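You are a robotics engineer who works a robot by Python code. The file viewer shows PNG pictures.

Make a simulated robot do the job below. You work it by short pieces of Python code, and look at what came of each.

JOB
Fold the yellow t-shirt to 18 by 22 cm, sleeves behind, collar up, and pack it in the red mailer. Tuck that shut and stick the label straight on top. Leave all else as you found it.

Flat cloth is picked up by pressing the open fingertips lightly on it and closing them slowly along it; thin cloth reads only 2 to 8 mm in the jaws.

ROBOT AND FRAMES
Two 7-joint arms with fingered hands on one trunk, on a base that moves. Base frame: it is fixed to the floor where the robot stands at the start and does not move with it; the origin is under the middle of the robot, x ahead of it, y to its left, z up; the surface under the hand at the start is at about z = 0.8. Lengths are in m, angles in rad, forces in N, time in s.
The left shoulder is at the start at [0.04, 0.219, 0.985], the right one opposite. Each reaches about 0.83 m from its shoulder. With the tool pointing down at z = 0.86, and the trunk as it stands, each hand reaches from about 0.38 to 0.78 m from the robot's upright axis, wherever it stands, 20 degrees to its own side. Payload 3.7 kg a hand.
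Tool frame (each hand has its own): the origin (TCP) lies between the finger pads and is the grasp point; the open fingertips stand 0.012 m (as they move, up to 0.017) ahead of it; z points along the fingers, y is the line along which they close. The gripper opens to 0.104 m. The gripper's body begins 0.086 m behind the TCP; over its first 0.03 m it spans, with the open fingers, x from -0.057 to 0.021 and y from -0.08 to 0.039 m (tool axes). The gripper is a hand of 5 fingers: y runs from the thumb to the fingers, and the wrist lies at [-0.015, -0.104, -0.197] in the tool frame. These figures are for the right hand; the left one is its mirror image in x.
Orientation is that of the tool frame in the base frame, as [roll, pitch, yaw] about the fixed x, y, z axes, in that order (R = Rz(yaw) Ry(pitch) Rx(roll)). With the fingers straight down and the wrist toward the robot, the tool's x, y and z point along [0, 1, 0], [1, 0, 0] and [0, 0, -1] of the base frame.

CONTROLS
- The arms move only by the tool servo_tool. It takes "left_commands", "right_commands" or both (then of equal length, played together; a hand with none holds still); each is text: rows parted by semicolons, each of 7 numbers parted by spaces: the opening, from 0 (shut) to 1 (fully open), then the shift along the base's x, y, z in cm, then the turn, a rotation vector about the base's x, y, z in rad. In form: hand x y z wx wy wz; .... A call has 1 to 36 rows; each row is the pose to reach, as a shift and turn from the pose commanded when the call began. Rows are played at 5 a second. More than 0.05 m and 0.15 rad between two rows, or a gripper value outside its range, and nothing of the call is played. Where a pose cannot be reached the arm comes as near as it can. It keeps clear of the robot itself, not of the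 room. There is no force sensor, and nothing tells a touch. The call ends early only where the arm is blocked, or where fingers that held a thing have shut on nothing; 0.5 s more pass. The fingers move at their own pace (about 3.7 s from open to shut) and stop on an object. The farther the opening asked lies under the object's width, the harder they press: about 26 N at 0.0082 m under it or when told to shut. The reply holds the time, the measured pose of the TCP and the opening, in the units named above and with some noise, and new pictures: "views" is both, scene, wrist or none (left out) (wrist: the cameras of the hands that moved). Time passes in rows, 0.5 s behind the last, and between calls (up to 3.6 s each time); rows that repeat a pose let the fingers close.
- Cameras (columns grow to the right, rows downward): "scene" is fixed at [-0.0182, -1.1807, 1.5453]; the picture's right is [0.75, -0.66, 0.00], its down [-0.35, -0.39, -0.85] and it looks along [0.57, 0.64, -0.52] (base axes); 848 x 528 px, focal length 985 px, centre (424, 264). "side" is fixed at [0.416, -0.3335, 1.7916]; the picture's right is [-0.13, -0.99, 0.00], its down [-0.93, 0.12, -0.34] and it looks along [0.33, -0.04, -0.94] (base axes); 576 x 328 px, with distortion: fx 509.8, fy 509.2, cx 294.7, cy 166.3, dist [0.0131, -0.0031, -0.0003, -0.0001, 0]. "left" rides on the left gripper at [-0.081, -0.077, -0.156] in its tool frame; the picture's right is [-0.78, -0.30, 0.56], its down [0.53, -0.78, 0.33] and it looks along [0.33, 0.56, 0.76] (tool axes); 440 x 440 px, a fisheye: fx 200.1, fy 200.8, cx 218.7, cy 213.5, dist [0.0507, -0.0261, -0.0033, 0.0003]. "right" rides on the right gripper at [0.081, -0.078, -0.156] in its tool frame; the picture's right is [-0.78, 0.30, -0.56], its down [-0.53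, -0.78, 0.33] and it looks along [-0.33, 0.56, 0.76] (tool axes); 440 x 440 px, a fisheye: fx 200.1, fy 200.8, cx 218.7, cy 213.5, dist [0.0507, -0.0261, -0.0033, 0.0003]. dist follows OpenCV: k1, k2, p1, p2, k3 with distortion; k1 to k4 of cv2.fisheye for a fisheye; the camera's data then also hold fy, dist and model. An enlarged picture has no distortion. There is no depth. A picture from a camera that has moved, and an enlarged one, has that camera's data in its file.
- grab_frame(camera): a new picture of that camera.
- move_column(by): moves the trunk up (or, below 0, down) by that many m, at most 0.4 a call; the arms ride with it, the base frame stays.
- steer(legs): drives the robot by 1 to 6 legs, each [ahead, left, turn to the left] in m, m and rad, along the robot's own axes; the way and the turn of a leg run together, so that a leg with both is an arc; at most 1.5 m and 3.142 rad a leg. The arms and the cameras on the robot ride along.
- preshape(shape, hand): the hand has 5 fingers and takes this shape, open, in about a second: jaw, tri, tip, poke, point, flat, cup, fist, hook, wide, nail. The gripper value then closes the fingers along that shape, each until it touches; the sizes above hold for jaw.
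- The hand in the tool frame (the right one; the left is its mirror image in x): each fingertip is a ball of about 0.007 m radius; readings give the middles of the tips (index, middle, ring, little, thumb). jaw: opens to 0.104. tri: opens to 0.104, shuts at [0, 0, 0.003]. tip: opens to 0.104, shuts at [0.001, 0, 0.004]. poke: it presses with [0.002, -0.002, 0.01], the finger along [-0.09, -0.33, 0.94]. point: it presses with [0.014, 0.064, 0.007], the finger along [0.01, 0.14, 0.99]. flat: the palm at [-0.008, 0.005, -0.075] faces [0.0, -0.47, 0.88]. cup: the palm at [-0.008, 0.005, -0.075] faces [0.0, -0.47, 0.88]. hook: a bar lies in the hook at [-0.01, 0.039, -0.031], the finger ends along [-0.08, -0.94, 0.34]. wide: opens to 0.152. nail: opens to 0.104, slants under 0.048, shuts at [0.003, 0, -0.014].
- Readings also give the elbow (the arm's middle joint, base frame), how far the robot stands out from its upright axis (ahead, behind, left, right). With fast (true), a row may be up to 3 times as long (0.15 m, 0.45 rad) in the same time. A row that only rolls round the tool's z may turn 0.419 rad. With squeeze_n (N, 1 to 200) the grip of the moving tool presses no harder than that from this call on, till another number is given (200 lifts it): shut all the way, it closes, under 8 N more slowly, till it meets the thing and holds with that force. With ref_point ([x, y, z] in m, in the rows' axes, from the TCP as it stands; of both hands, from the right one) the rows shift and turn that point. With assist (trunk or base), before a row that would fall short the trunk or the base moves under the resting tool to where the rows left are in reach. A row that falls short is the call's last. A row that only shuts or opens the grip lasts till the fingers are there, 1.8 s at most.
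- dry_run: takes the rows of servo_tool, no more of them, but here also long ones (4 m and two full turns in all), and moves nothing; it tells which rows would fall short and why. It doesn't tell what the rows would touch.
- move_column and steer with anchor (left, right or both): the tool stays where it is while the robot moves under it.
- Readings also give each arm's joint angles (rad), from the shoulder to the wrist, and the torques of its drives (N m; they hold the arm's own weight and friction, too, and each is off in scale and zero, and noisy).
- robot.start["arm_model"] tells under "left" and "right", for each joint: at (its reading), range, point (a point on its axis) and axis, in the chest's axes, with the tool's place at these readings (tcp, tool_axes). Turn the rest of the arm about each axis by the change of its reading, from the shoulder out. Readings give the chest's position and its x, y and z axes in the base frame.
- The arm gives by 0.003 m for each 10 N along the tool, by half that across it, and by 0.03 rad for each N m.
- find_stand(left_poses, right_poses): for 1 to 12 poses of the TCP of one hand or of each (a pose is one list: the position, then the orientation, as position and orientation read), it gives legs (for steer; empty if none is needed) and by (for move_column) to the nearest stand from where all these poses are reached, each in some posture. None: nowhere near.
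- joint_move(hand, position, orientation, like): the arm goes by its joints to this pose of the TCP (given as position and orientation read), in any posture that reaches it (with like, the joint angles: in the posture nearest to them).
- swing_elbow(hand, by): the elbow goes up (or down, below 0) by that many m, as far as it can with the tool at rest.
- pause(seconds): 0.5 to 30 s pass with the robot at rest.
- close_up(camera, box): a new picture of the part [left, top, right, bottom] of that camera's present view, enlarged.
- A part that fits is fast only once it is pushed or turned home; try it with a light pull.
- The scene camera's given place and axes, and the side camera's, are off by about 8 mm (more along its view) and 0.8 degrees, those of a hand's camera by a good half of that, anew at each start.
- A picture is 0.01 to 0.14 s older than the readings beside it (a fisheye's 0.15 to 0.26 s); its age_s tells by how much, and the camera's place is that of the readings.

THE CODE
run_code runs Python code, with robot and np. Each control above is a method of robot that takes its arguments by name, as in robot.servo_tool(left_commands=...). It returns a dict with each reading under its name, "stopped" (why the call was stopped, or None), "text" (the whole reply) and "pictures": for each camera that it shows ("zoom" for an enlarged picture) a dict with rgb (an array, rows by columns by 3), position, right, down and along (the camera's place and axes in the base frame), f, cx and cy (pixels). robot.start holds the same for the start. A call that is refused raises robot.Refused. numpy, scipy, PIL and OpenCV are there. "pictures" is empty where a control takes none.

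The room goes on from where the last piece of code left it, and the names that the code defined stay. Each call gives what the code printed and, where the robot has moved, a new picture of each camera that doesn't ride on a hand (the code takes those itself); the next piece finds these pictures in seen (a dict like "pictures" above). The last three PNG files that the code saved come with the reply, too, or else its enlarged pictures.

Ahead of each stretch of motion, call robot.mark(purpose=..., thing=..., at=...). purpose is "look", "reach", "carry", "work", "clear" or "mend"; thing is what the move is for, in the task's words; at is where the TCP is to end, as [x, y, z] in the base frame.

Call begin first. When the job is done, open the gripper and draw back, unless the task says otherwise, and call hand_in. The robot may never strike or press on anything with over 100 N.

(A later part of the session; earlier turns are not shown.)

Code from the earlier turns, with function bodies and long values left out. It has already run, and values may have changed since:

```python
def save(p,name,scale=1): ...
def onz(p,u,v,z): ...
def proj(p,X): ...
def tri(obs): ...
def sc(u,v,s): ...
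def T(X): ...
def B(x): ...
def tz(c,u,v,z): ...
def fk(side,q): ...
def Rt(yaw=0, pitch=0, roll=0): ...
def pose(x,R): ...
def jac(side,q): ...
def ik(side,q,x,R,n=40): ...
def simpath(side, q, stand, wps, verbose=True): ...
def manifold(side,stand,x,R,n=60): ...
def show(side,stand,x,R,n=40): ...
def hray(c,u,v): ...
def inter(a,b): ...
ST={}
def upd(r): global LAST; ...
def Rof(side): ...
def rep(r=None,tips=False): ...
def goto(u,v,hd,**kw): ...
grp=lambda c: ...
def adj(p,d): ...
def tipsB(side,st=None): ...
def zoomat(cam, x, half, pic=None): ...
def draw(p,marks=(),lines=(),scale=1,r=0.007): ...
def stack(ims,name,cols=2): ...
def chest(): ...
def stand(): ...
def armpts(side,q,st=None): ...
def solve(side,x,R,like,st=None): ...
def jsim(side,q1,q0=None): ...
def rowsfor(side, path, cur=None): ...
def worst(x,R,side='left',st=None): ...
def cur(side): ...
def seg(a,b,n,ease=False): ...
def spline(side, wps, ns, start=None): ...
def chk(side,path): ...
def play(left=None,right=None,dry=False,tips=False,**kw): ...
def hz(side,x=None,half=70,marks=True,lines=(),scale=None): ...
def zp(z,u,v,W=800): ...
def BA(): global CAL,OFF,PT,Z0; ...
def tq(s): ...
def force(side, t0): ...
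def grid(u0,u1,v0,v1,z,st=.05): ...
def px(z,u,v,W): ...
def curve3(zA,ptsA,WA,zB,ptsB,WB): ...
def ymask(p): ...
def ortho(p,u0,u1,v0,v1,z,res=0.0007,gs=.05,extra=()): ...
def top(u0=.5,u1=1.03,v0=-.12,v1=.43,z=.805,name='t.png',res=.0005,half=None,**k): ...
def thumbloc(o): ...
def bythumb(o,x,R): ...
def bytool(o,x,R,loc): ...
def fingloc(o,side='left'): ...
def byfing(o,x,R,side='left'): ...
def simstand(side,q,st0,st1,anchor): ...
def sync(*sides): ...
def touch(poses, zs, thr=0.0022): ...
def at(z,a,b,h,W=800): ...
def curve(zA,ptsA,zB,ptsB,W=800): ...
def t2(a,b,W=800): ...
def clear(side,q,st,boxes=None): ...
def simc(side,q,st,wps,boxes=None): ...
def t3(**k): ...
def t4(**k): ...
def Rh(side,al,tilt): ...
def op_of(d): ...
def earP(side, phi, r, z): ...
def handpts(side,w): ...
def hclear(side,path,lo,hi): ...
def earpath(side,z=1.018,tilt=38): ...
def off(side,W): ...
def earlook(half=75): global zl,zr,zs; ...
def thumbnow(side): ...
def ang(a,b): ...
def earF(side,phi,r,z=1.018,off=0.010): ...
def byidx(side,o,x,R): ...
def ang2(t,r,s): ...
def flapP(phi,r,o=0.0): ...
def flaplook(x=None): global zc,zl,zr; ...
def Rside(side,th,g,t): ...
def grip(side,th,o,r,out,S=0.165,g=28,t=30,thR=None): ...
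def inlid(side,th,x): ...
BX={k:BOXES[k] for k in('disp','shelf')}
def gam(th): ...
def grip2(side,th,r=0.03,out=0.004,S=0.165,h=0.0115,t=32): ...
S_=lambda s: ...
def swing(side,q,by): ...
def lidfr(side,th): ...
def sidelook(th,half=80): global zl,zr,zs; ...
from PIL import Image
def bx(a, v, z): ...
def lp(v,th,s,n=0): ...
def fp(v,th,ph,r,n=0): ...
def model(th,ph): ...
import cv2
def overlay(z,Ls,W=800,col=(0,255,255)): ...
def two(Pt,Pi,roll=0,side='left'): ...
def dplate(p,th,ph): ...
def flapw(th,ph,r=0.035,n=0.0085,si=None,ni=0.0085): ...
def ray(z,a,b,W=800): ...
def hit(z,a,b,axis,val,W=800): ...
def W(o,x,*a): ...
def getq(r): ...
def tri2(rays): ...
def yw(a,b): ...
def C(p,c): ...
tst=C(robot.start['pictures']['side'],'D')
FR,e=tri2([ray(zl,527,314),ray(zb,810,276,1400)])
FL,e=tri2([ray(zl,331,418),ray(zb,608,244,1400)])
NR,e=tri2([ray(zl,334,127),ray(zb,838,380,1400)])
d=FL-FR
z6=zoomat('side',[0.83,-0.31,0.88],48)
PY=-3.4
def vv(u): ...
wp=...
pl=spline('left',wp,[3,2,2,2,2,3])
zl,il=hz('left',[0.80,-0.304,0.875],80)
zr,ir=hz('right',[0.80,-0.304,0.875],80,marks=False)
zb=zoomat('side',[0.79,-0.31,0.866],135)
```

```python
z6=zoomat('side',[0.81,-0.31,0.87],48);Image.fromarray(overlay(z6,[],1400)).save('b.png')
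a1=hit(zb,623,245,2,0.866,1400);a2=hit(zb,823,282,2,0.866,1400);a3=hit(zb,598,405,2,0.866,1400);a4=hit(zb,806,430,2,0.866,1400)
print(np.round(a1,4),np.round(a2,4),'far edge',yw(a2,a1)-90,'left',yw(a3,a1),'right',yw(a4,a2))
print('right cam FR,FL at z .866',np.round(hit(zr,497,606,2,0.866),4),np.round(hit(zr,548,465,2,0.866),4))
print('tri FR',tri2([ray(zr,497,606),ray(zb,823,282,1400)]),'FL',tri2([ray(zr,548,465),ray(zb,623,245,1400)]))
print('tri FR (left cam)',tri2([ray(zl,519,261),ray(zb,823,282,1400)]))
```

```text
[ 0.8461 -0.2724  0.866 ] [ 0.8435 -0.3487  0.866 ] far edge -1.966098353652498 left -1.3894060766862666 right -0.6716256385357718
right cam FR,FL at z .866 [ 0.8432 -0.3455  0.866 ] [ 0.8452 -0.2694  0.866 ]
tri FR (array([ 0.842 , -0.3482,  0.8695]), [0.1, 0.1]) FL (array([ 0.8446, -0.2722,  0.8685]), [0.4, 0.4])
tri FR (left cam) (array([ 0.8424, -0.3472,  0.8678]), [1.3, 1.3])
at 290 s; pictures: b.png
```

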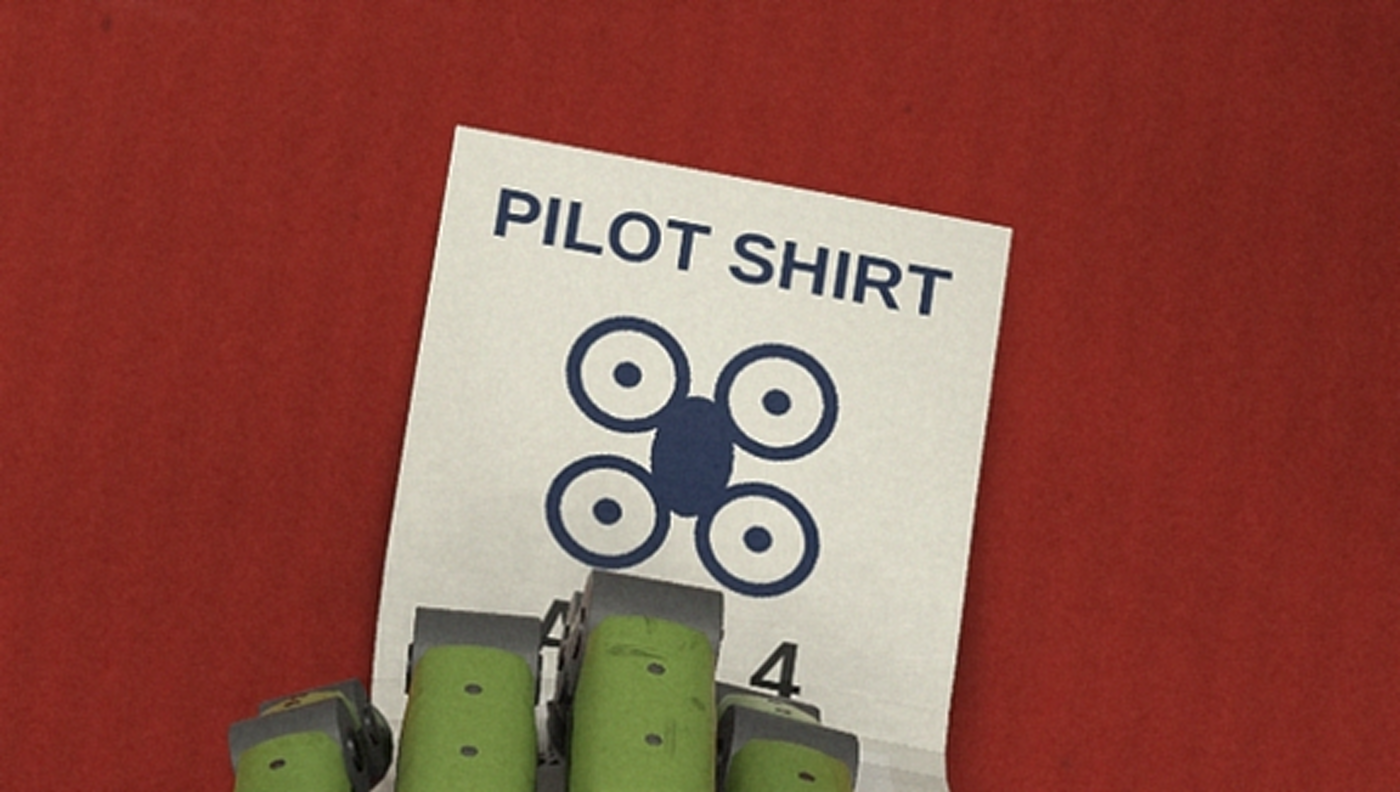

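```python
RP=Rt(88,2.5,0)
def vl(u): return -0.3105+(0.8448-u)*np.tan(np.radians(2.0))
pin=(0.12,np.array([0.829,vl(0.829),0.8762]),RP)
pr=spline('right',[(0.12,np.array([0.833,-0.335,0.91]),Rt(88,3.5,0)),(0.12,pin[1]+[0,0,0.011],RP),pin],[5,3,3])
chk('right',pr)
robot.mark(purpose='work',thing='label (press it onto the mailer)',at=[float(a_) for a_ in B(pin[1])])
play(right=pr,tips=True)
zl,il=hz('left',[0.81,-0.31,0.875],60)
zr,ir=hz('right',[0.80,-0.31,0.875],80,marks=False)
Image.fromarray(np.hstack([overlay(zl,[]),overlay(zr,[])])).save('a.png')
```

```text
t 292.8 base [ 0.2107 -0.2073] hd 6.1 chest z 1.1385 out [0.67, 0.36, 0.27, 0.42]
  left [ 0.7503 -0.3082  0.8951] op 0.0022 elb [0.489 0.011 0.958] q [ 0.96 -0.03 -1.53  1.57 -0.47 -1.41  1.5 ]
     tips [[-0.0044, 0.0071, 0.0041], [0.0116, 0.0081, 0.0033], [0.0271, 0.0035, -0.0008], [0.042, 0.0054, -0.0117], [-0.001, -0.0032, 0.0008]] tq [13.58, -1.76, 7.41, 3.52, -1.14, 0.37, -0.03]
  right [ 0.8295 -0.3093  0.8782] op 0.0109 elb [ 0.562 -0.522  1.053] q [ 1.24  0.47 -1.02  0.88  1.72 -1.37 -1.16]
     tips [[0.0064, 0.0135, 0.0041], [-0.0115, 0.0125, 0.0036], [-0.0274, 0.0129, -0.0002], [-0.0423, 0.0149, -0.0116], [-0.0002, -0.0143, 0.0023]] tq [19.51, 0.38, 2.99, 0.95, 0.23, 0.37, -0.06]
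   right err mm [0.5 0.6 2. ] rot [ 0.004 -0.    -0.002]
at 293 s; pictures: scene, side, a.png
```

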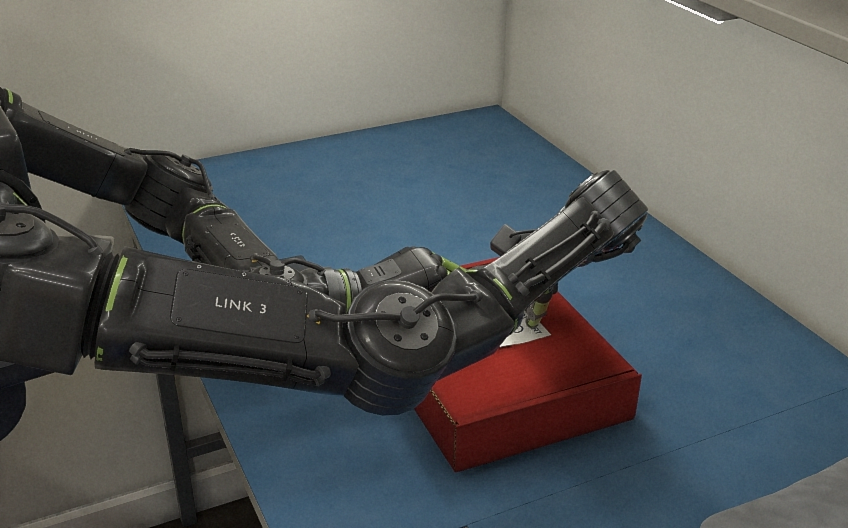

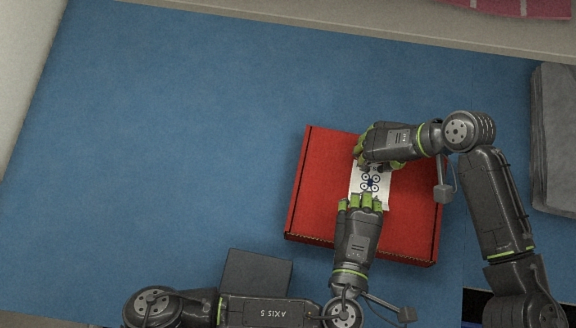

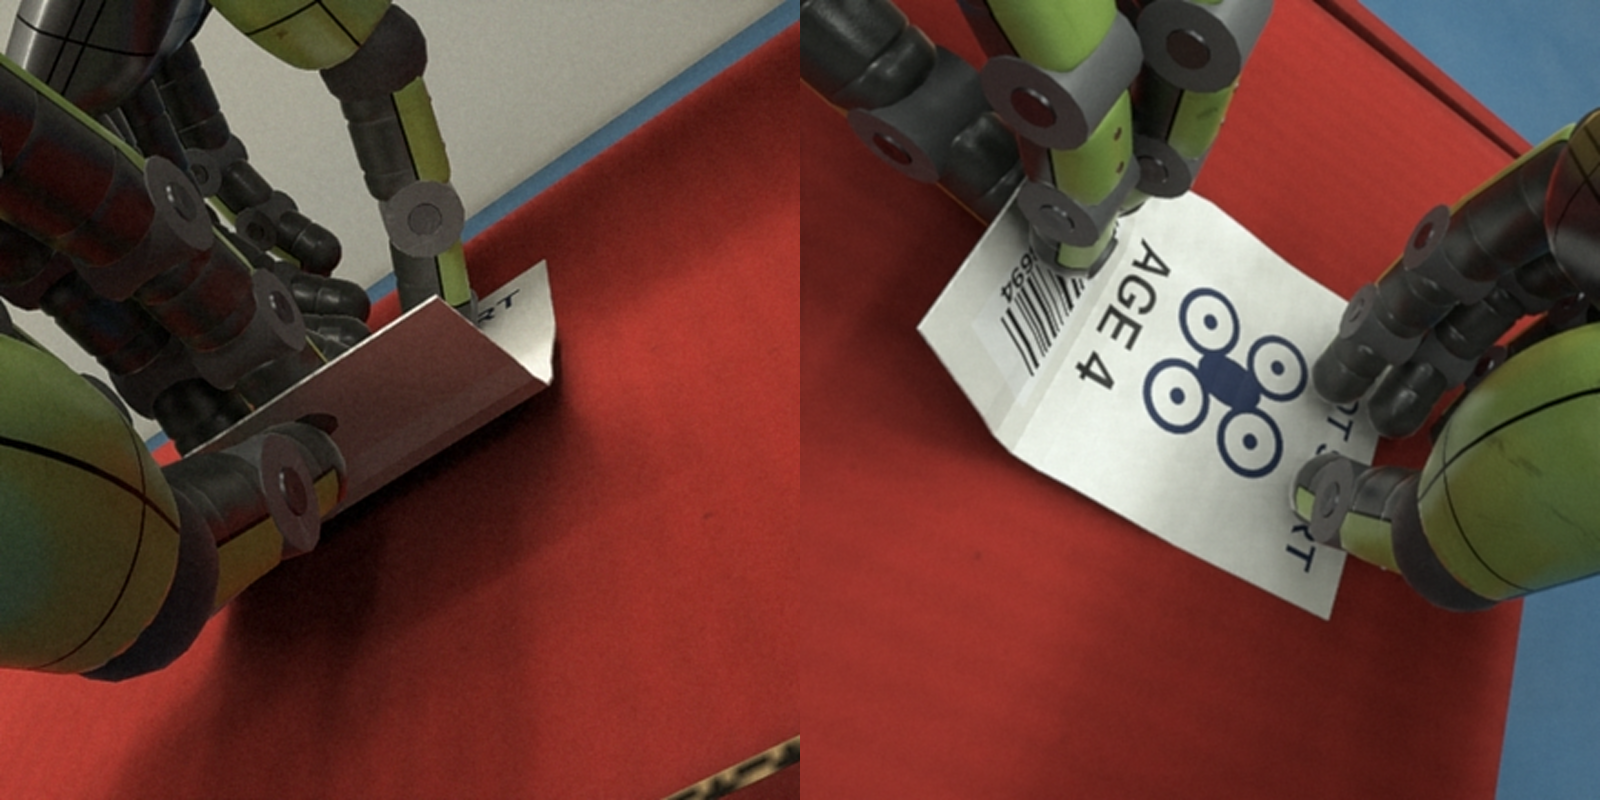

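```python
c0=cur('left')
wp=[W(0.10,c0[1]+[-0.001,0,0.001],PY,45,0),W(0.17,c0[1]+[-0.006,0,0.002],PY,44,0),W(0.2,[0.725,-0.306,0.899],PY,41,0),W(0.2,[0.703,-0.30,0.905],-5,38,0)]
pl=spline('left',wp,[2,2,3,3])
chk('left',pl)
print([round(handpts('left',w)[16][0][2],4) for w in pl])
robot.mark(purpose='clear',thing='label',at=[float(a_) for a_ in B(pl[-1][1])])
play(left=pl,tips=True)
zl,il=hz('left',[0.77,-0.31,0.875],60)
zr,ir=hz('right',[0.78,-0.31,0.875],80,marks=False)
Image.fromarray(np.hstack([overlay(zl,[]),overlay(zr,[])])).save('a.png')
```

```text
[np.float64(0.8857), np.float64(0.8845), np.float64(0.8836), np.float64(0.8831), np.float64(0.8833), np.float64(0.8838), np.float64(0.8847), np.float64(0.8863), np.float64(0.8886), np.float64(0.8913)]
t 295.8 base [ 0.2107 -0.2073] hd 6.1 chest z 1.1386 out [0.67, 0.36, 0.27, 0.42]
  left [ 0.7025 -0.2999  0.9051] op 0.0199 elb [0.487 0.024 0.956] q [ 0.95  0.01 -1.49  1.78 -0.34 -1.55  1.38]
     tips [[-0.006, 0.0162, 0.0044], [0.0123, 0.0173, 0.0042], [0.027, 0.0189, 0.0], [0.0427, 0.0195, -0.0118], [-0.0003, -0.019, 0.0031]] tq [11.98, -1.77, 7.99, 3.75, -1.11, 0.43, -0.13]
  right [ 0.8289 -0.3089  0.8781] op 0.012 elb [ 0.563 -0.522  1.053] q [ 1.24  0.47 -1.02  0.88  1.72 -1.37 -1.16]
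     tips [[0.0064, 0.0135, 0.0041], [-0.0115, 0.0125, 0.0036], [-0.0274, 0.0129, -0.0002], [-0.0423, 0.0149, -0.0116], [-0.0002, -0.0143, 0.0023]] tq [19.25, 1.96, 2.91, 1.09, 0.06, 0.59, -0.11]
   left err mm [-0.5  0.1  0.1] rot [-0.    -0.001  0.002]
at 296 s; pictures: scene, side, a.png
```

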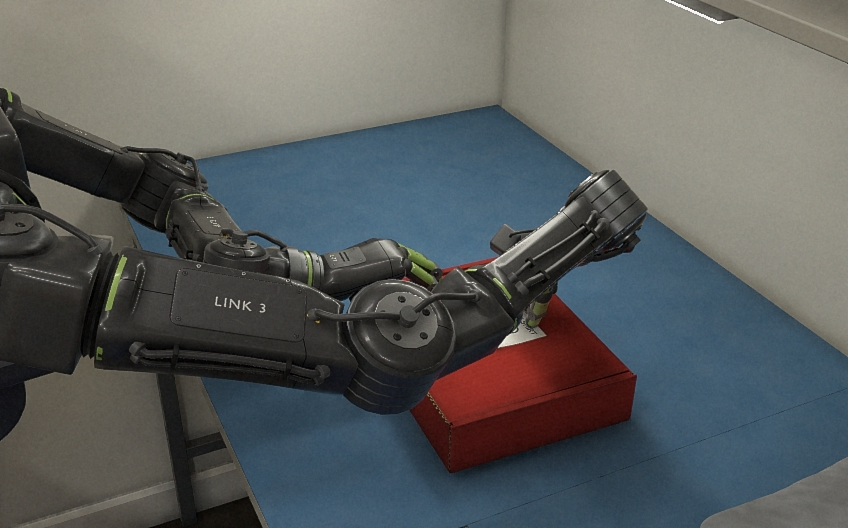

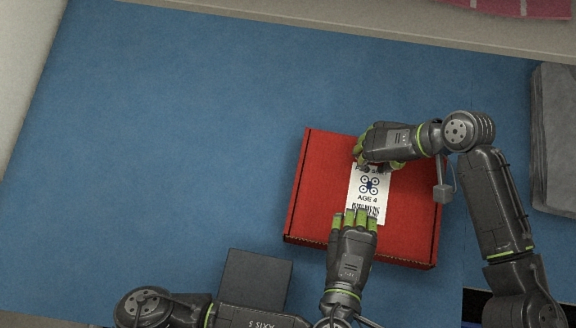

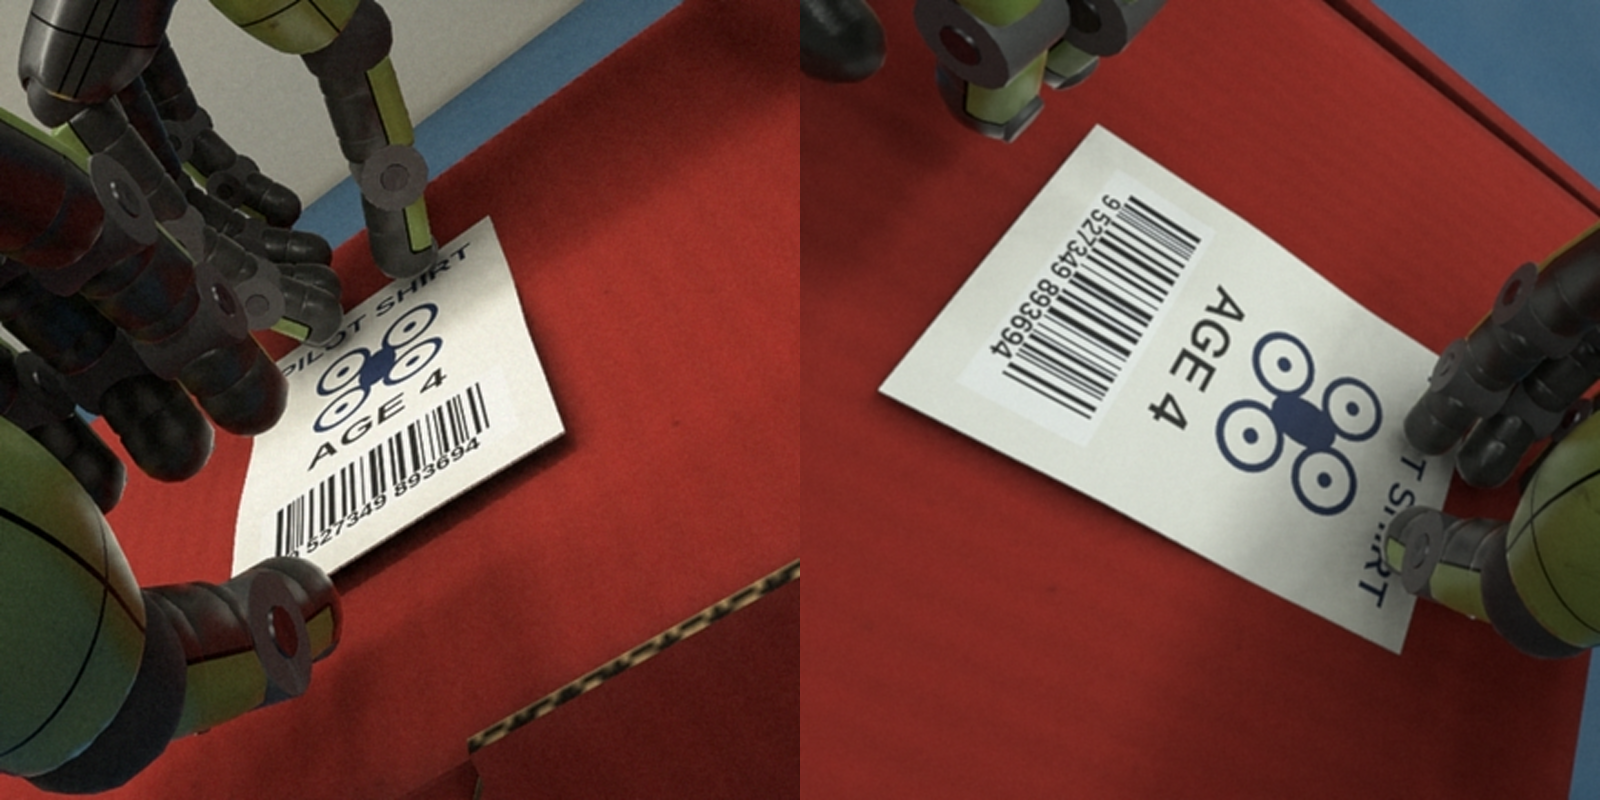

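```python
zb=zoomat('side',[0.79,-0.31,0.866],135);Image.fromarray(overlay(zb,[],1400)).save('b.png')
print('FR',np.round(hit(zr,600,654,2,0.8685),4))
print('NR',tri2([ray(zr,78,390),ray(zl,566,433)]),'FR',tri2([ray(zr,600,654),ray(zl,488,215)]))
print('NL',np.round(hit(zr,298,124,2,0.872),4))
```

```text
FR [ 0.8356 -0.3454  0.8685]
NR (array([ 0.7228, -0.3421,  0.8704]), [0.7, 0.7]) FR (array([ 0.8354, -0.3447,  0.8693]), [1.0, 1.0])
NL [ 0.7251 -0.269   0.872 ]
at 296 s; pictures: b.png
```

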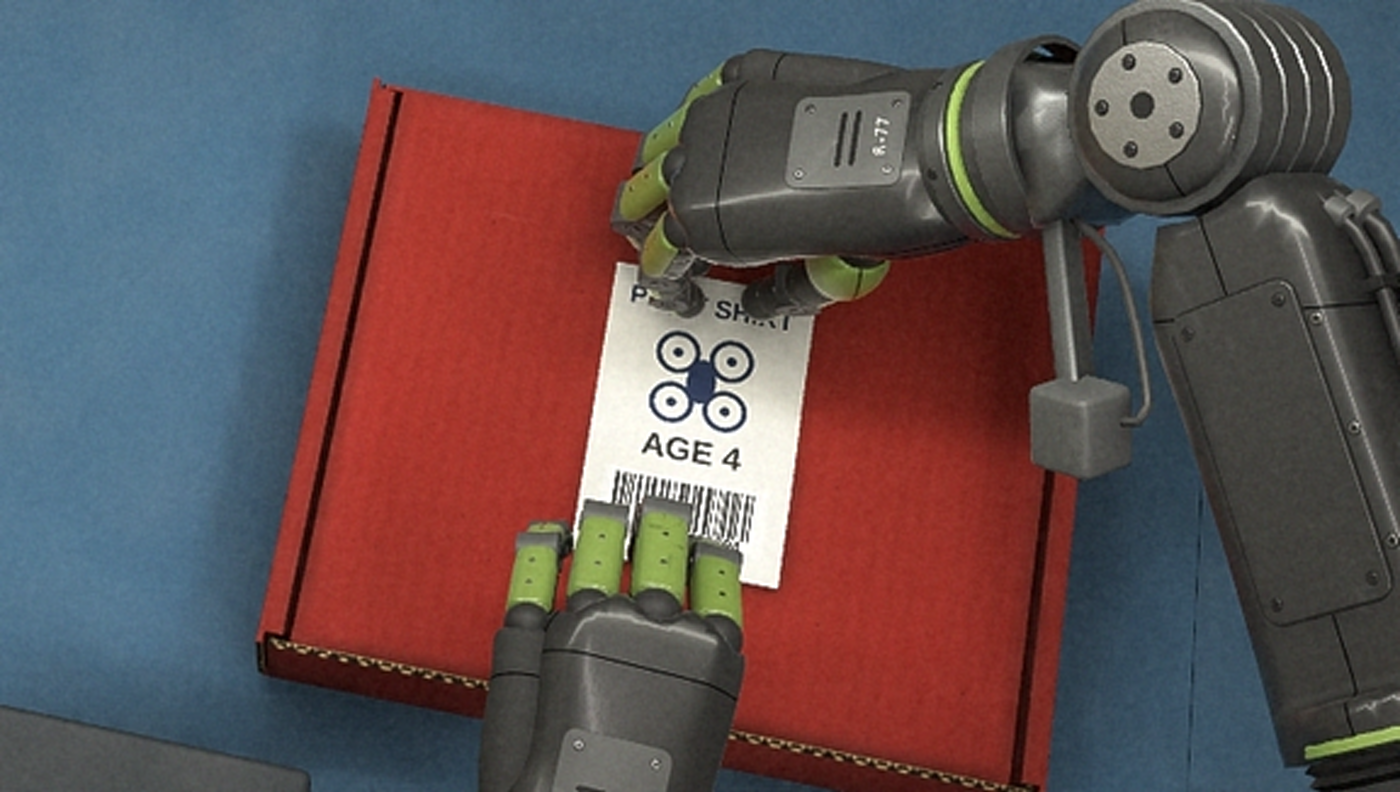

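```python
RS=Rt(-25,22,0)
hold=bythumb(0.2,np.array([0.700,-0.208,0.8705]),RS)
wp=[W(0.2,[0.700,-0.262,0.912],-14,31,0),(0.2,hold[1]+[0,-0.004,0.018],Rt(-24,23,0)),hold]
pl=spline('left',wp,[3,4,4])
chk('left',pl)
simc('left',np.array(ST['left_joint angles']),stand(),wp,BX)
robot.mark(purpose='reach',thing='red mailer (to steady it)',at=[float(a_) for a_ in B(hold[1])])
play(left=pl,tips=True)
zb=zoomat('side',[0.79,-0.31,0.866],135);Image.fromarray(overlay(zb,[],1400)).save('b.png')
```

```text
left [ 0.7  -0.26  0.91] err 0.000 0.00 elb [0.49 0.09 0.97] maxv 0.09 wr [ 0.52 -0.2   1.03] [ 1.   0.2 -1.4  1.9 -0.1 -1.4  1.3]
left [ 0.71 -0.22  0.9 ] err 0.000 0.00 elb [0.48 0.15 1.  ] maxv 0.15 wr [ 0.56 -0.13  1.04] [ 1.1  0.4 -1.4  1.9  0.3 -1.1  1.1]
left [ 0.71 -0.21  0.88] err 0.000 0.00 elb [0.48 0.15 1.  ] maxv 0.15 wr [ 0.57 -0.13  1.02] [ 1.1  0.4 -1.4  1.9  0.3 -1.1  1.1]
t 298.4 base [ 0.2107 -0.2073] hd 6.1 chest z 1.1389 out [0.67, 0.36, 0.4, 0.42]
  left [ 0.7129 -0.2142  0.884 ] op 0.0207 elb [0.477 0.151 1.   ] q [ 1.07  0.42 -1.38  1.93  0.28 -1.08  1.07]
     tips [[-0.006, 0.0162, 0.0044], [0.0123, 0.0173, 0.0042], [0.027, 0.0189, 0.0], [0.0427, 0.0195, -0.0118], [0.0, -0.0161, 0.0027]] tq [11.68, 2.95, 6.61, 1.82, -0.18, 0.38, -0.3]
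  right [ 0.8281 -0.3088  0.8783] op 0.0112 elb [ 0.562 -0.522  1.053] q [ 1.23  0.47 -1.02  0.88  1.72 -1.37 -1.16]
     tips [[0.0064, 0.0135, 0.0041], [-0.0115, 0.0125, 0.0036], [-0.0274, 0.0129, -0.0002], [-0.0423, 0.0149, -0.0116], [-0.0014, -0.0146, 0.0026]] tq [20.02, 0.66, 3.06, 1.07, 0.3, 0.26, -0.1]
   left err mm [-1.6  0.5  3.8] rot [-0.003  0.002 -0.001]
at 298 s; pictures: scene, side, b.png
```

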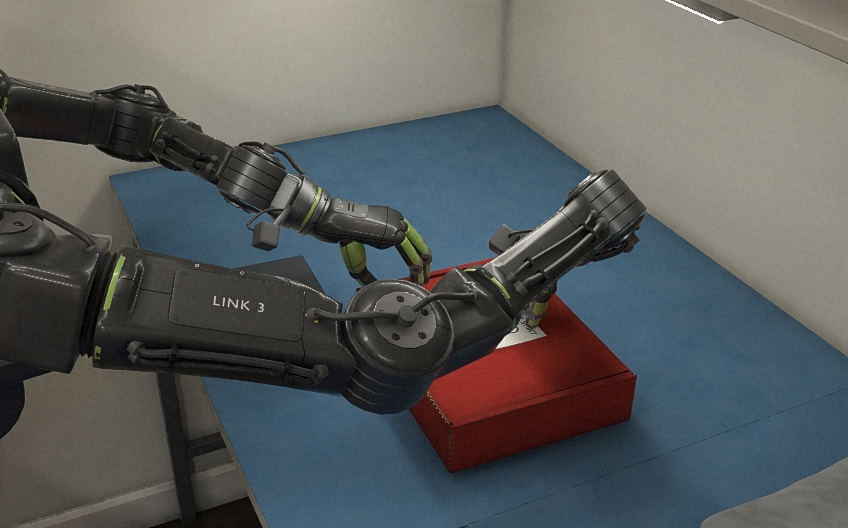

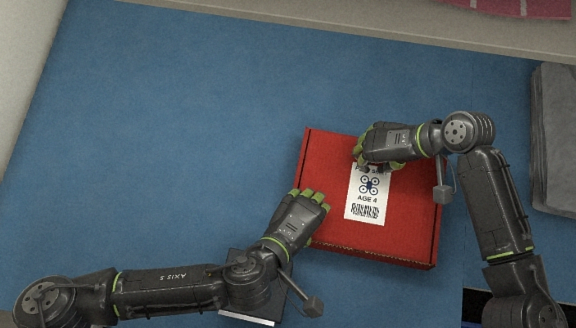

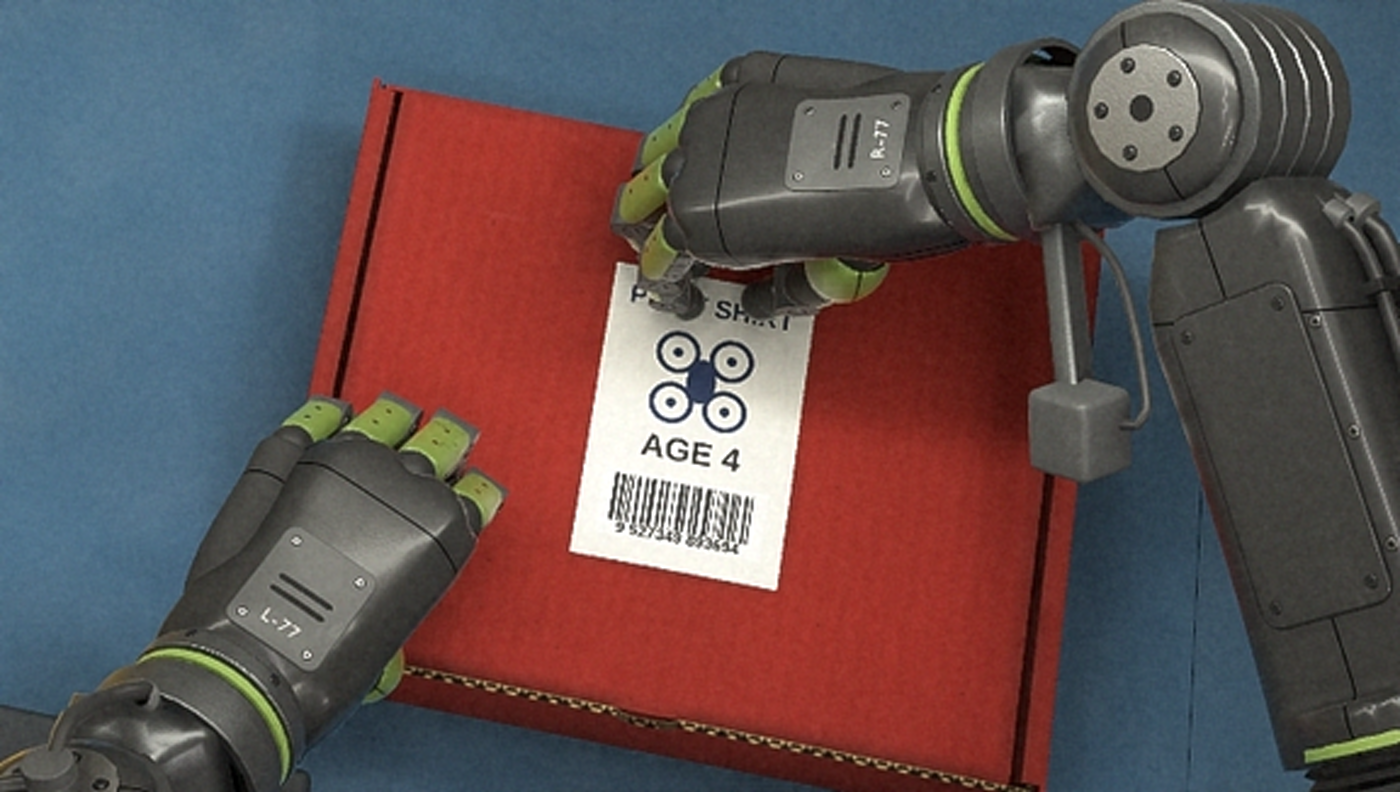

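```python
def vl(u): return -0.3072+(0.8355-u)*np.tan(np.radians(1.8))
def zl_(u): return 0.8755-(0.829-u)*0.015
def sw_(o,u,p): return (o,np.array([u,vl(u),zl_(u)]),Rt(88,p,0))
pr=[sw_(0.12,u,2.5) for u in np.linspace(0.829,0.732,12)[1:]]
wide=sw_(0.42,0.734,1.2)
hl=handpts('left',cur('left'))
for w in (pr[-1],wide):
    print('hand gap',round(min(np.linalg.norm(a[0]-b[0])-a[1]-b[1] for a in hl for b in handpts('right',w)),4))
chk('right',pr)
robot.mark(purpose='work',thing='label (smooth it onto the mailer)',at=[float(a_) for a_ in B(pr[-1][1])])
play(right=pr,tips=True)
zl,il=hz('left',[0.77,-0.305,0.87],55)
zr,ir=hz('right',[0.75,-0.305,0.87],80,marks=False)
Image.fromarray(np.hstack([overlay(zl,[]),overlay(zr,[])])).save('a.png')
```

```text
hand gap 0.0169
hand gap 0.0077
t 301.1 base [ 0.2108 -0.2074] hd 6.1 chest z 1.1394 out [0.58, 0.36, 0.39, 0.5]
  left [ 0.714  -0.2146  0.8851] op 0.0202 elb [0.478 0.151 1.001] q [ 1.07  0.42 -1.38  1.93  0.28 -1.08  1.07]
     tips [[-0.006, 0.0162, 0.0044], [0.0123, 0.0173, 0.0042], [0.027, 0.0189, 0.0], [0.0427, 0.0195, -0.0118], [0.0002, -0.0178, 0.003]] tq [10.47, 2.81, 5.73, 1.99, 0.22, -0.06, -0.37]
  right [ 0.7319 -0.303   0.8755] op 0.0109 elb [ 0.515 -0.599  1.031] q [ 1.07  0.73 -1.02  1.5   1.69 -1.24 -0.84]
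     tips [[0.0064, 0.0135, 0.0041], [-0.0115, 0.0125, 0.0036], [-0.0274, 0.0129, -0.0002], [-0.0423, 0.0149, -0.0116], [-0.0014, -0.0146, 0.0026]] tq [15.43, 2.35, 3.74, 0.89, 0.42, 0.19, -0.06]
   right err mm [-0.1  1.   1.5] rot [-0.    -0.002 -0.   ]
at 301 s; pictures: scene, side, a.png
```

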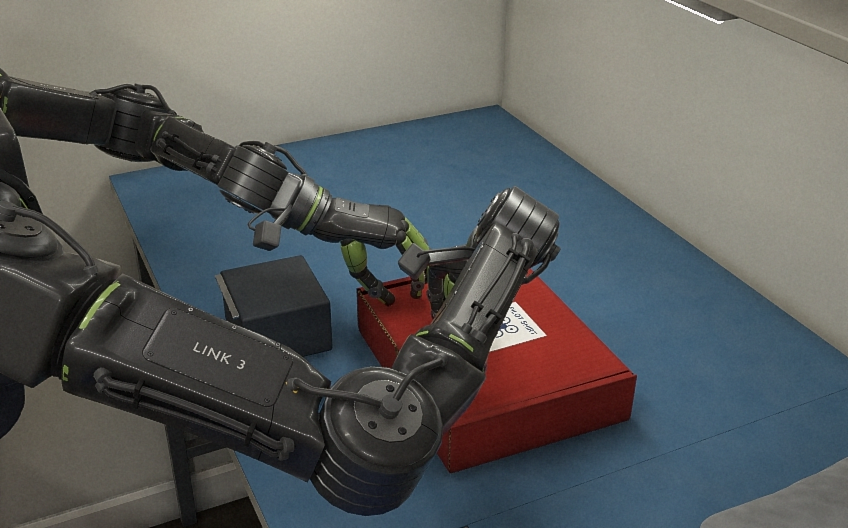

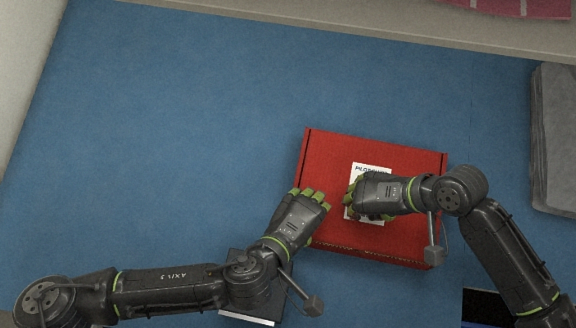

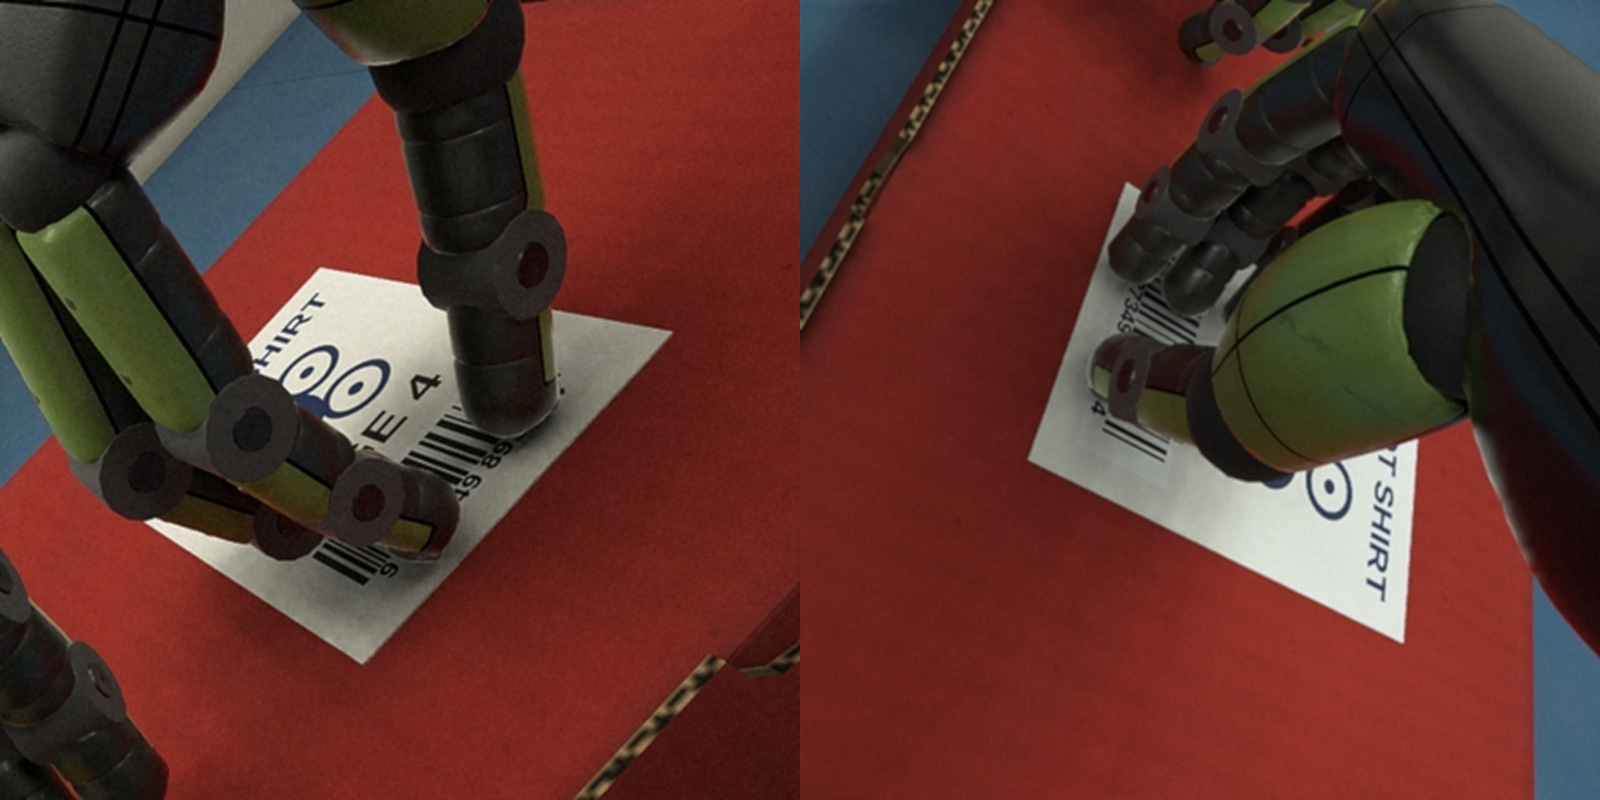

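```python
def sw2(o,u,p,dz=-0.0014): return (o,np.array([u,vl(u)-0.001,zl_(u)+dz]),Rt(88,p,0))
pr=[sw2(0.12+0.3*k,0.732,2.5-1.3*k,-0.0014*min(1,2*k)) for k in np.linspace(0,1,7)[1:]]
pr+=[sw2(0.42,u,1.2) for u in np.linspace(0.732,0.829,12)[1:]]
chk('right',pr)
robot.mark(purpose='work',thing='label (smooth its edges)',at=[float(a_) for a_ in B(pr[-1][1])])
play(right=pr,tips=True)
zl,il=hz('left',[0.78,-0.305,0.87],50)
zr,ir=hz('right',[0.79,-0.305,0.87],80,marks=False)
Image.fromarray(np.hstack([overlay(zl,[]),overlay(zr,[])])).save('a.png')
zb=zoomat('side',[0.79,-0.31,0.866],135);Image.fromarray(overlay(zb,[],1400)).save('b.png')
```

```text
t 305.0 base [ 0.2108 -0.2074] hd 6.1 chest z 1.1395 out [0.67, 0.36, 0.39, 0.42]
  left [ 0.7145 -0.2151  0.8851] op 0.0213 elb [0.478 0.151 1.001] q [ 1.07  0.42 -1.38  1.92  0.28 -1.08  1.07]
     tips [[-0.006, 0.0162, 0.0044], [0.0123, 0.0173, 0.0042], [0.027, 0.0189, 0.0], [0.0427, 0.0195, -0.0118], [0.0002, -0.0178, 0.003]] tq [9.61, 1.78, 5.19, 2.61, 0.17, 0.13, -0.21]
  right [ 0.8266 -0.3103  0.8771] op 0.0445 elb [ 0.563 -0.52   1.054] q [ 1.23  0.46 -1.02  0.88  1.68 -1.38 -1.14]
     tips [[0.0063, 0.0289, 0.0044], [-0.0103, 0.0283, 0.0038], [-0.0268, 0.0295, -0.0002], [-0.0425, 0.0319, -0.0121], [0.0002, -0.0321, 0.0024]] tq [18.56, -2.12, 3.37, 1.94, 0.65, 2.44, -0.25]
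   right err mm [-2.4 -2.3  3. ] rot [-0.003  0.004 -0.005]
at 305 s; pictures: scene, side, a.png, b.png
```

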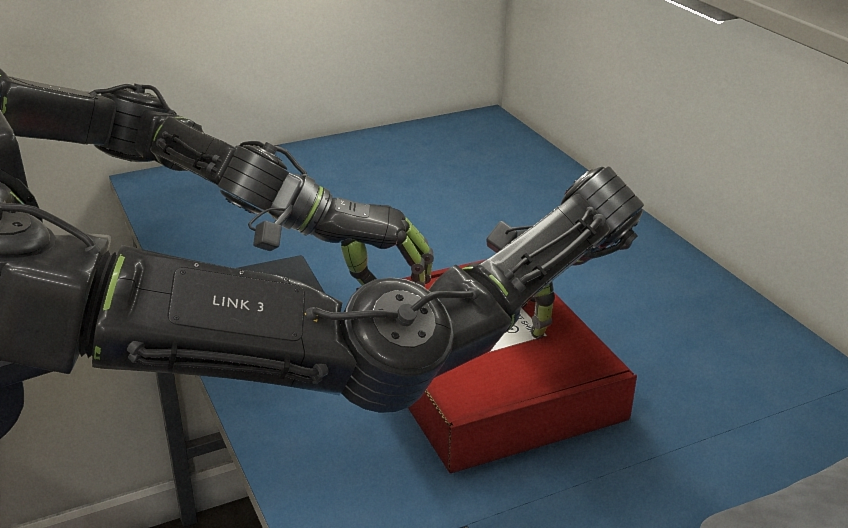

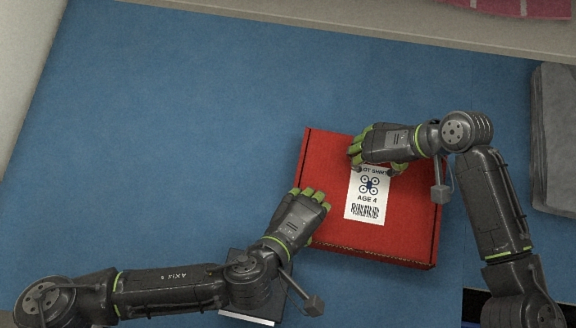

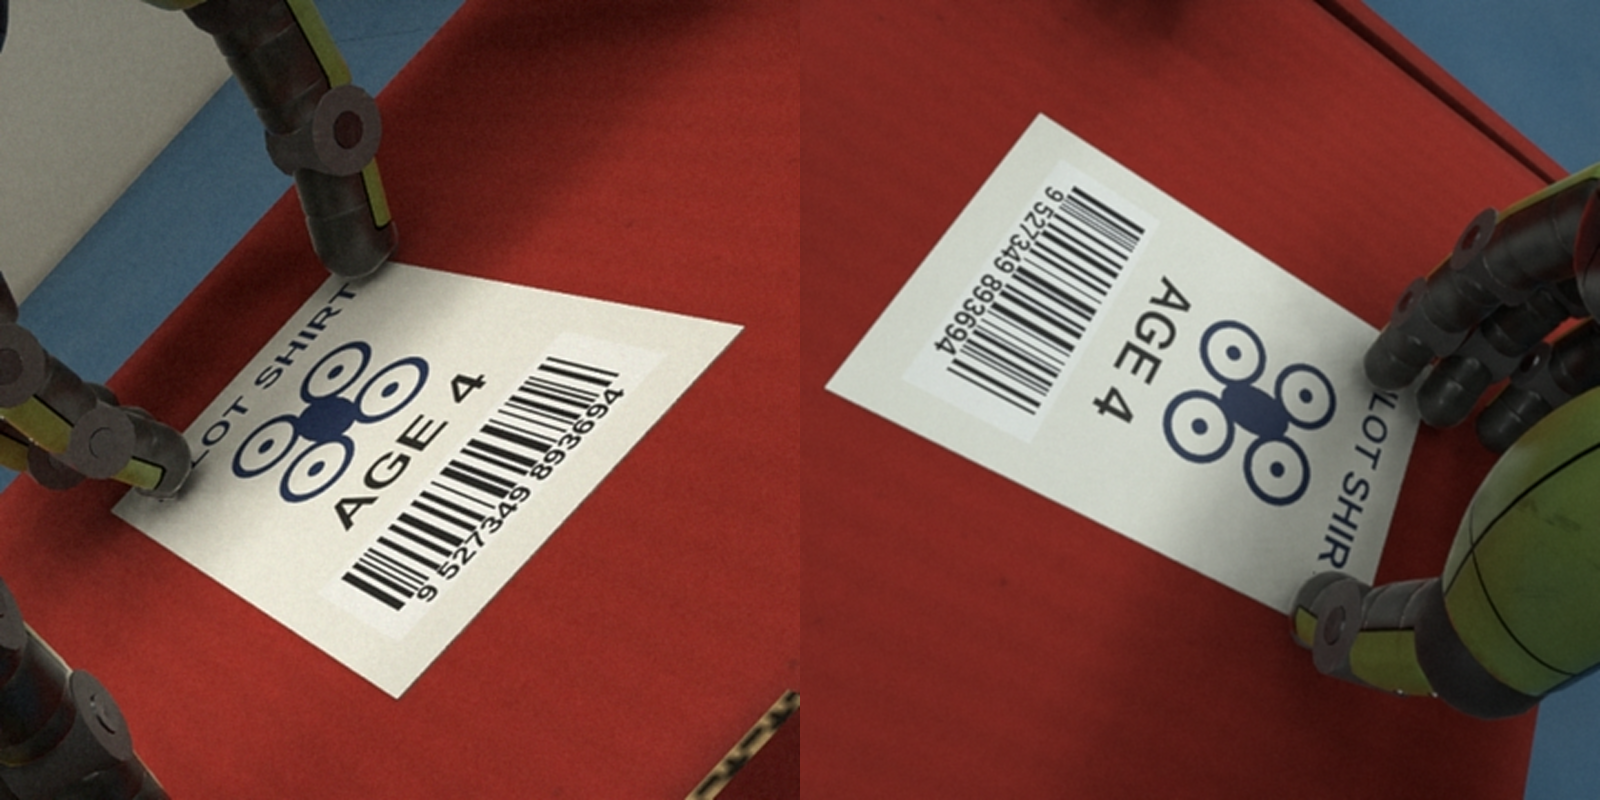

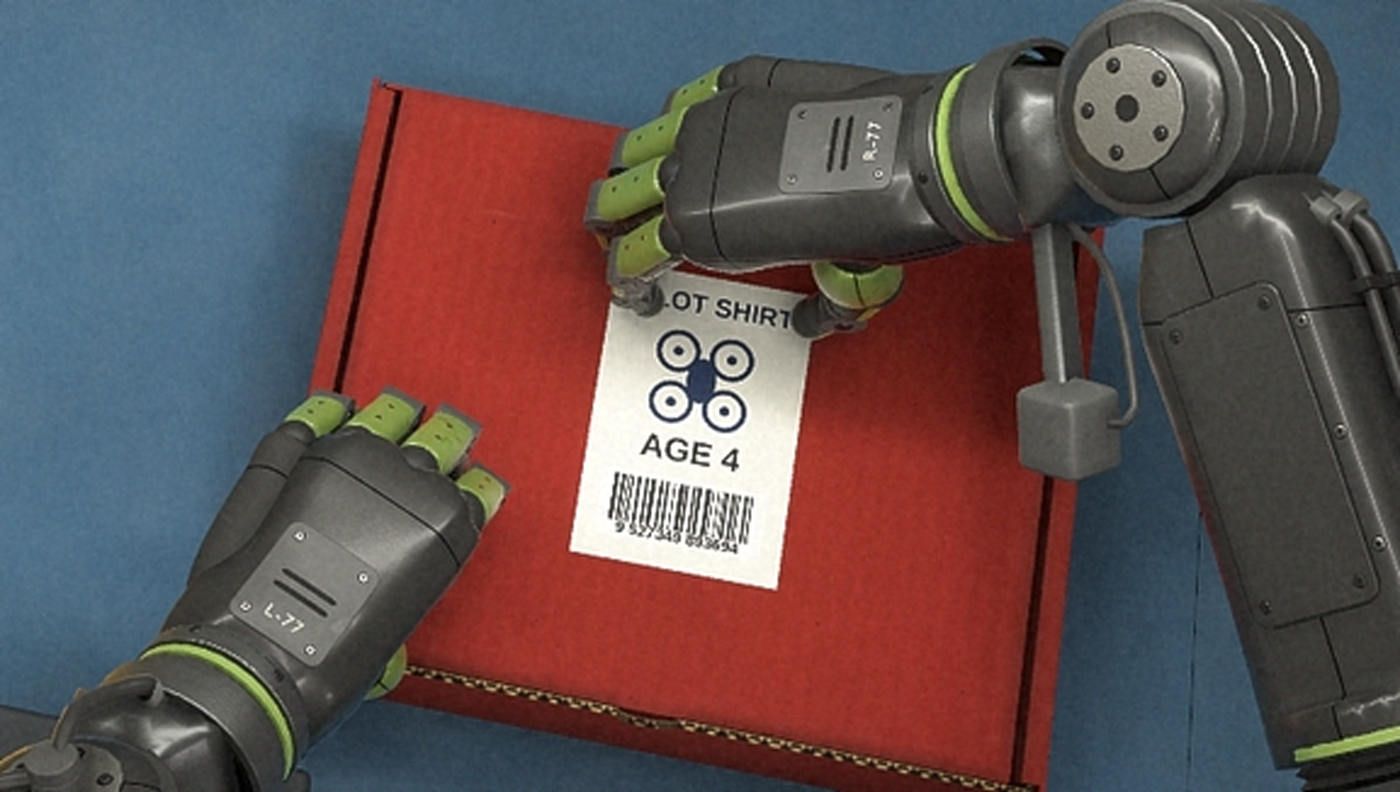

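```python
cL=cur('left');cR=cur('right')
pr=spline('right',[(0.42,cR[1]+[-0.001,-0.001,0.025],cR[2]),W(0.7,[0.79,-0.40,0.96],82,10,0),W(1.0,[0.70,-0.52,1.01],72,18,0)],[4,6,7])
pl=[cL]*2+spline('left',[(0.25,cL[1]+[0,0.001,0.03],cL[2]),W(0.6,[0.70,-0.15,0.965],-24,22,0),W(1.0,[0.67,-0.04,1.0],-20,22,0)],[3,5,7])
chk('left',pl);chk('right',pr)
simc('left',np.array(ST['left_joint angles']),stand(),[pl[4],pl[9],pl[-1]],BX)
simc('right',np.array(ST['right_joint angles']),stand(),[pr[3],pr[9],pr[-1]],BX)
play(left=pl,right=pr,dry=True)
```

```text
left [ 0.71 -0.21  0.91] err 0.000 0.00 elb [0.49 0.15 1.01] maxv 0.15 wr [ 0.57 -0.13  1.05] [ 1.1  0.4 -1.4  1.9  0.3 -1.1  1. ]
left [ 0.7  -0.15  0.96] err 0.000 0.00 elb [0.46 0.21 1.05] maxv 0.21 wr [ 0.55 -0.07  1.11] [ 1.2  0.6 -1.3  2.1  0.5 -1.2  1. ]
left [ 0.67 -0.04  1.  ] err 0.000 0.00 elb [0.38 0.29 1.08] maxv 0.29 wr [0.51 0.03 1.14] [ 1.2  1.  -1.2  2.3  0.7 -1.1  0.9]
right [ 0.83 -0.31  0.9 ] err 0.000 0.00 elb [ 0.57 -0.52  1.06] maxv -0.52 wr [ 0.84 -0.42  1.09] [ 1.3  0.5 -1.   0.9  1.7 -1.4 -1.1]
right [ 0.79 -0.4   0.96] err 0.000 0.00 elb [ 0.51 -0.61  1.06] maxv -0.55 wr [ 0.79 -0.54  1.14] [ 1.2  0.8 -0.9  1.2  1.9 -1.4 -1. ]
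right [ 0.7  -0.52  1.01] err 0.000 0.00 elb [ 0.38 -0.71  1.1 ] maxv -0.64 wr [ 0.66 -0.68  1.17] [ 0.9  1.3 -0.6  1.5  2.2 -1.3 -1.1]
17 rows {'left': (np.float64(0.02), 0.01), 'right': (np.float64(0.025), 0.032)} ['every row is in reach', 'left fingertips at the last pose, as now bent (base frame): [[0.642, -0.241, 1.002], [0.652, -0.228, 1.002], [0.661, -0.214, 1.007], [0.669, -0.2, 1.018], [0.619, -0.217, 0.99]]'] worst elbow v 0.294
at 305 s; pictures: scene, side
```

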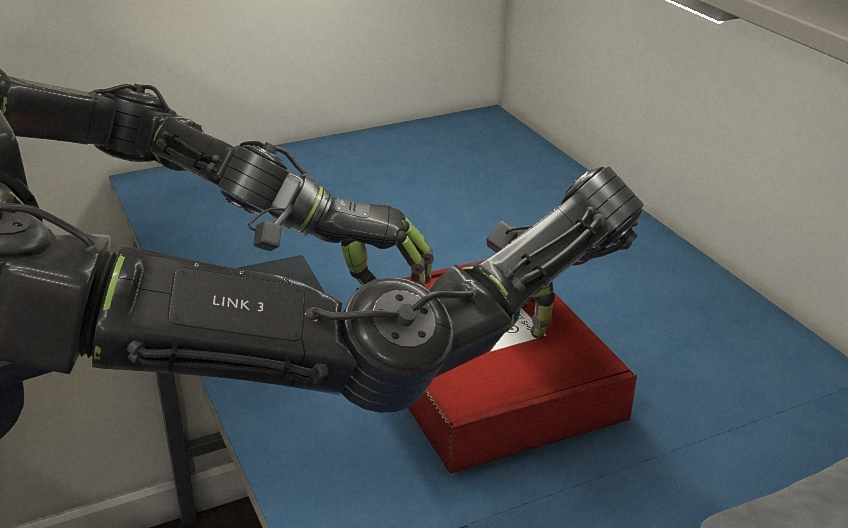

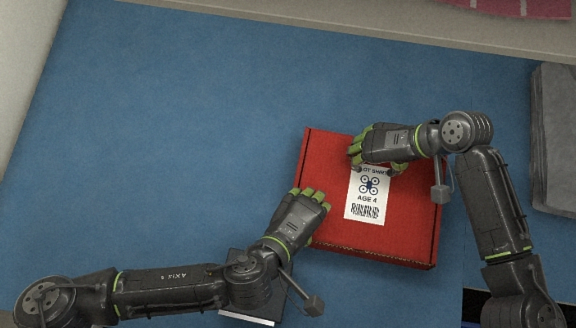

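```python
robot.mark(purpose='clear',thing='red mailer',at=[float(a_) for a_ in B(pr[-1][1])])
play(left=pl,right=pr)
zl,il=hz('left',[0.77,-0.305,0.86],70,marks=False)
zr,ir=hz('right',[0.77,-0.305,0.86],75,marks=False)
Image.fromarray(np.hstack([overlay(zl,[]),overlay(zr,[])])).save('a.png')
zb=zoomat('side',[0.775,-0.31,0.866],140);Image.fromarray(overlay(zb,[],1400)).save('b.png')
s0=robot.start['pictures'];s1={k:robot.grab_frame(camera=k)['pictures'][k] for k in ('scene','side')}
top_=np.hstack([s0['scene']['rgb'],s1['scene']['rgb']]);bot=np.hstack([cv2.resize(s0['side']['rgb'],(848,483)),cv2.resize(s1['side']['rgb'],(848,483))])
Image.fromarray(np.vstack([top_,bot])).save('c.png')
```

```text
t 309.0 base [ 0.2107 -0.2073] hd 6.1 chest z 1.1388 out [0.55, 0.36, 0.54, 0.59]
  left [ 0.6697 -0.0403  0.9995] op 0.1 elb [0.378 0.286 1.083] q [ 1.22  1.   -1.15  2.3   0.74 -1.08  0.92]
  right [ 0.6998 -0.5196  1.0092] op 0.1022 elb [ 0.381 -0.72   1.099] q [ 0.9   1.34 -0.67  1.54  2.24 -1.3  -1.05]
   left err mm [-0.3 -0.3 -0.5] rot [-0.001  0.002 -0.001]
   right err mm [-0.2  0.4 -0.8] rot [0.001 0.002 0.001]
at 309 s; pictures: scene, side, a.png, b.png, c.png
```

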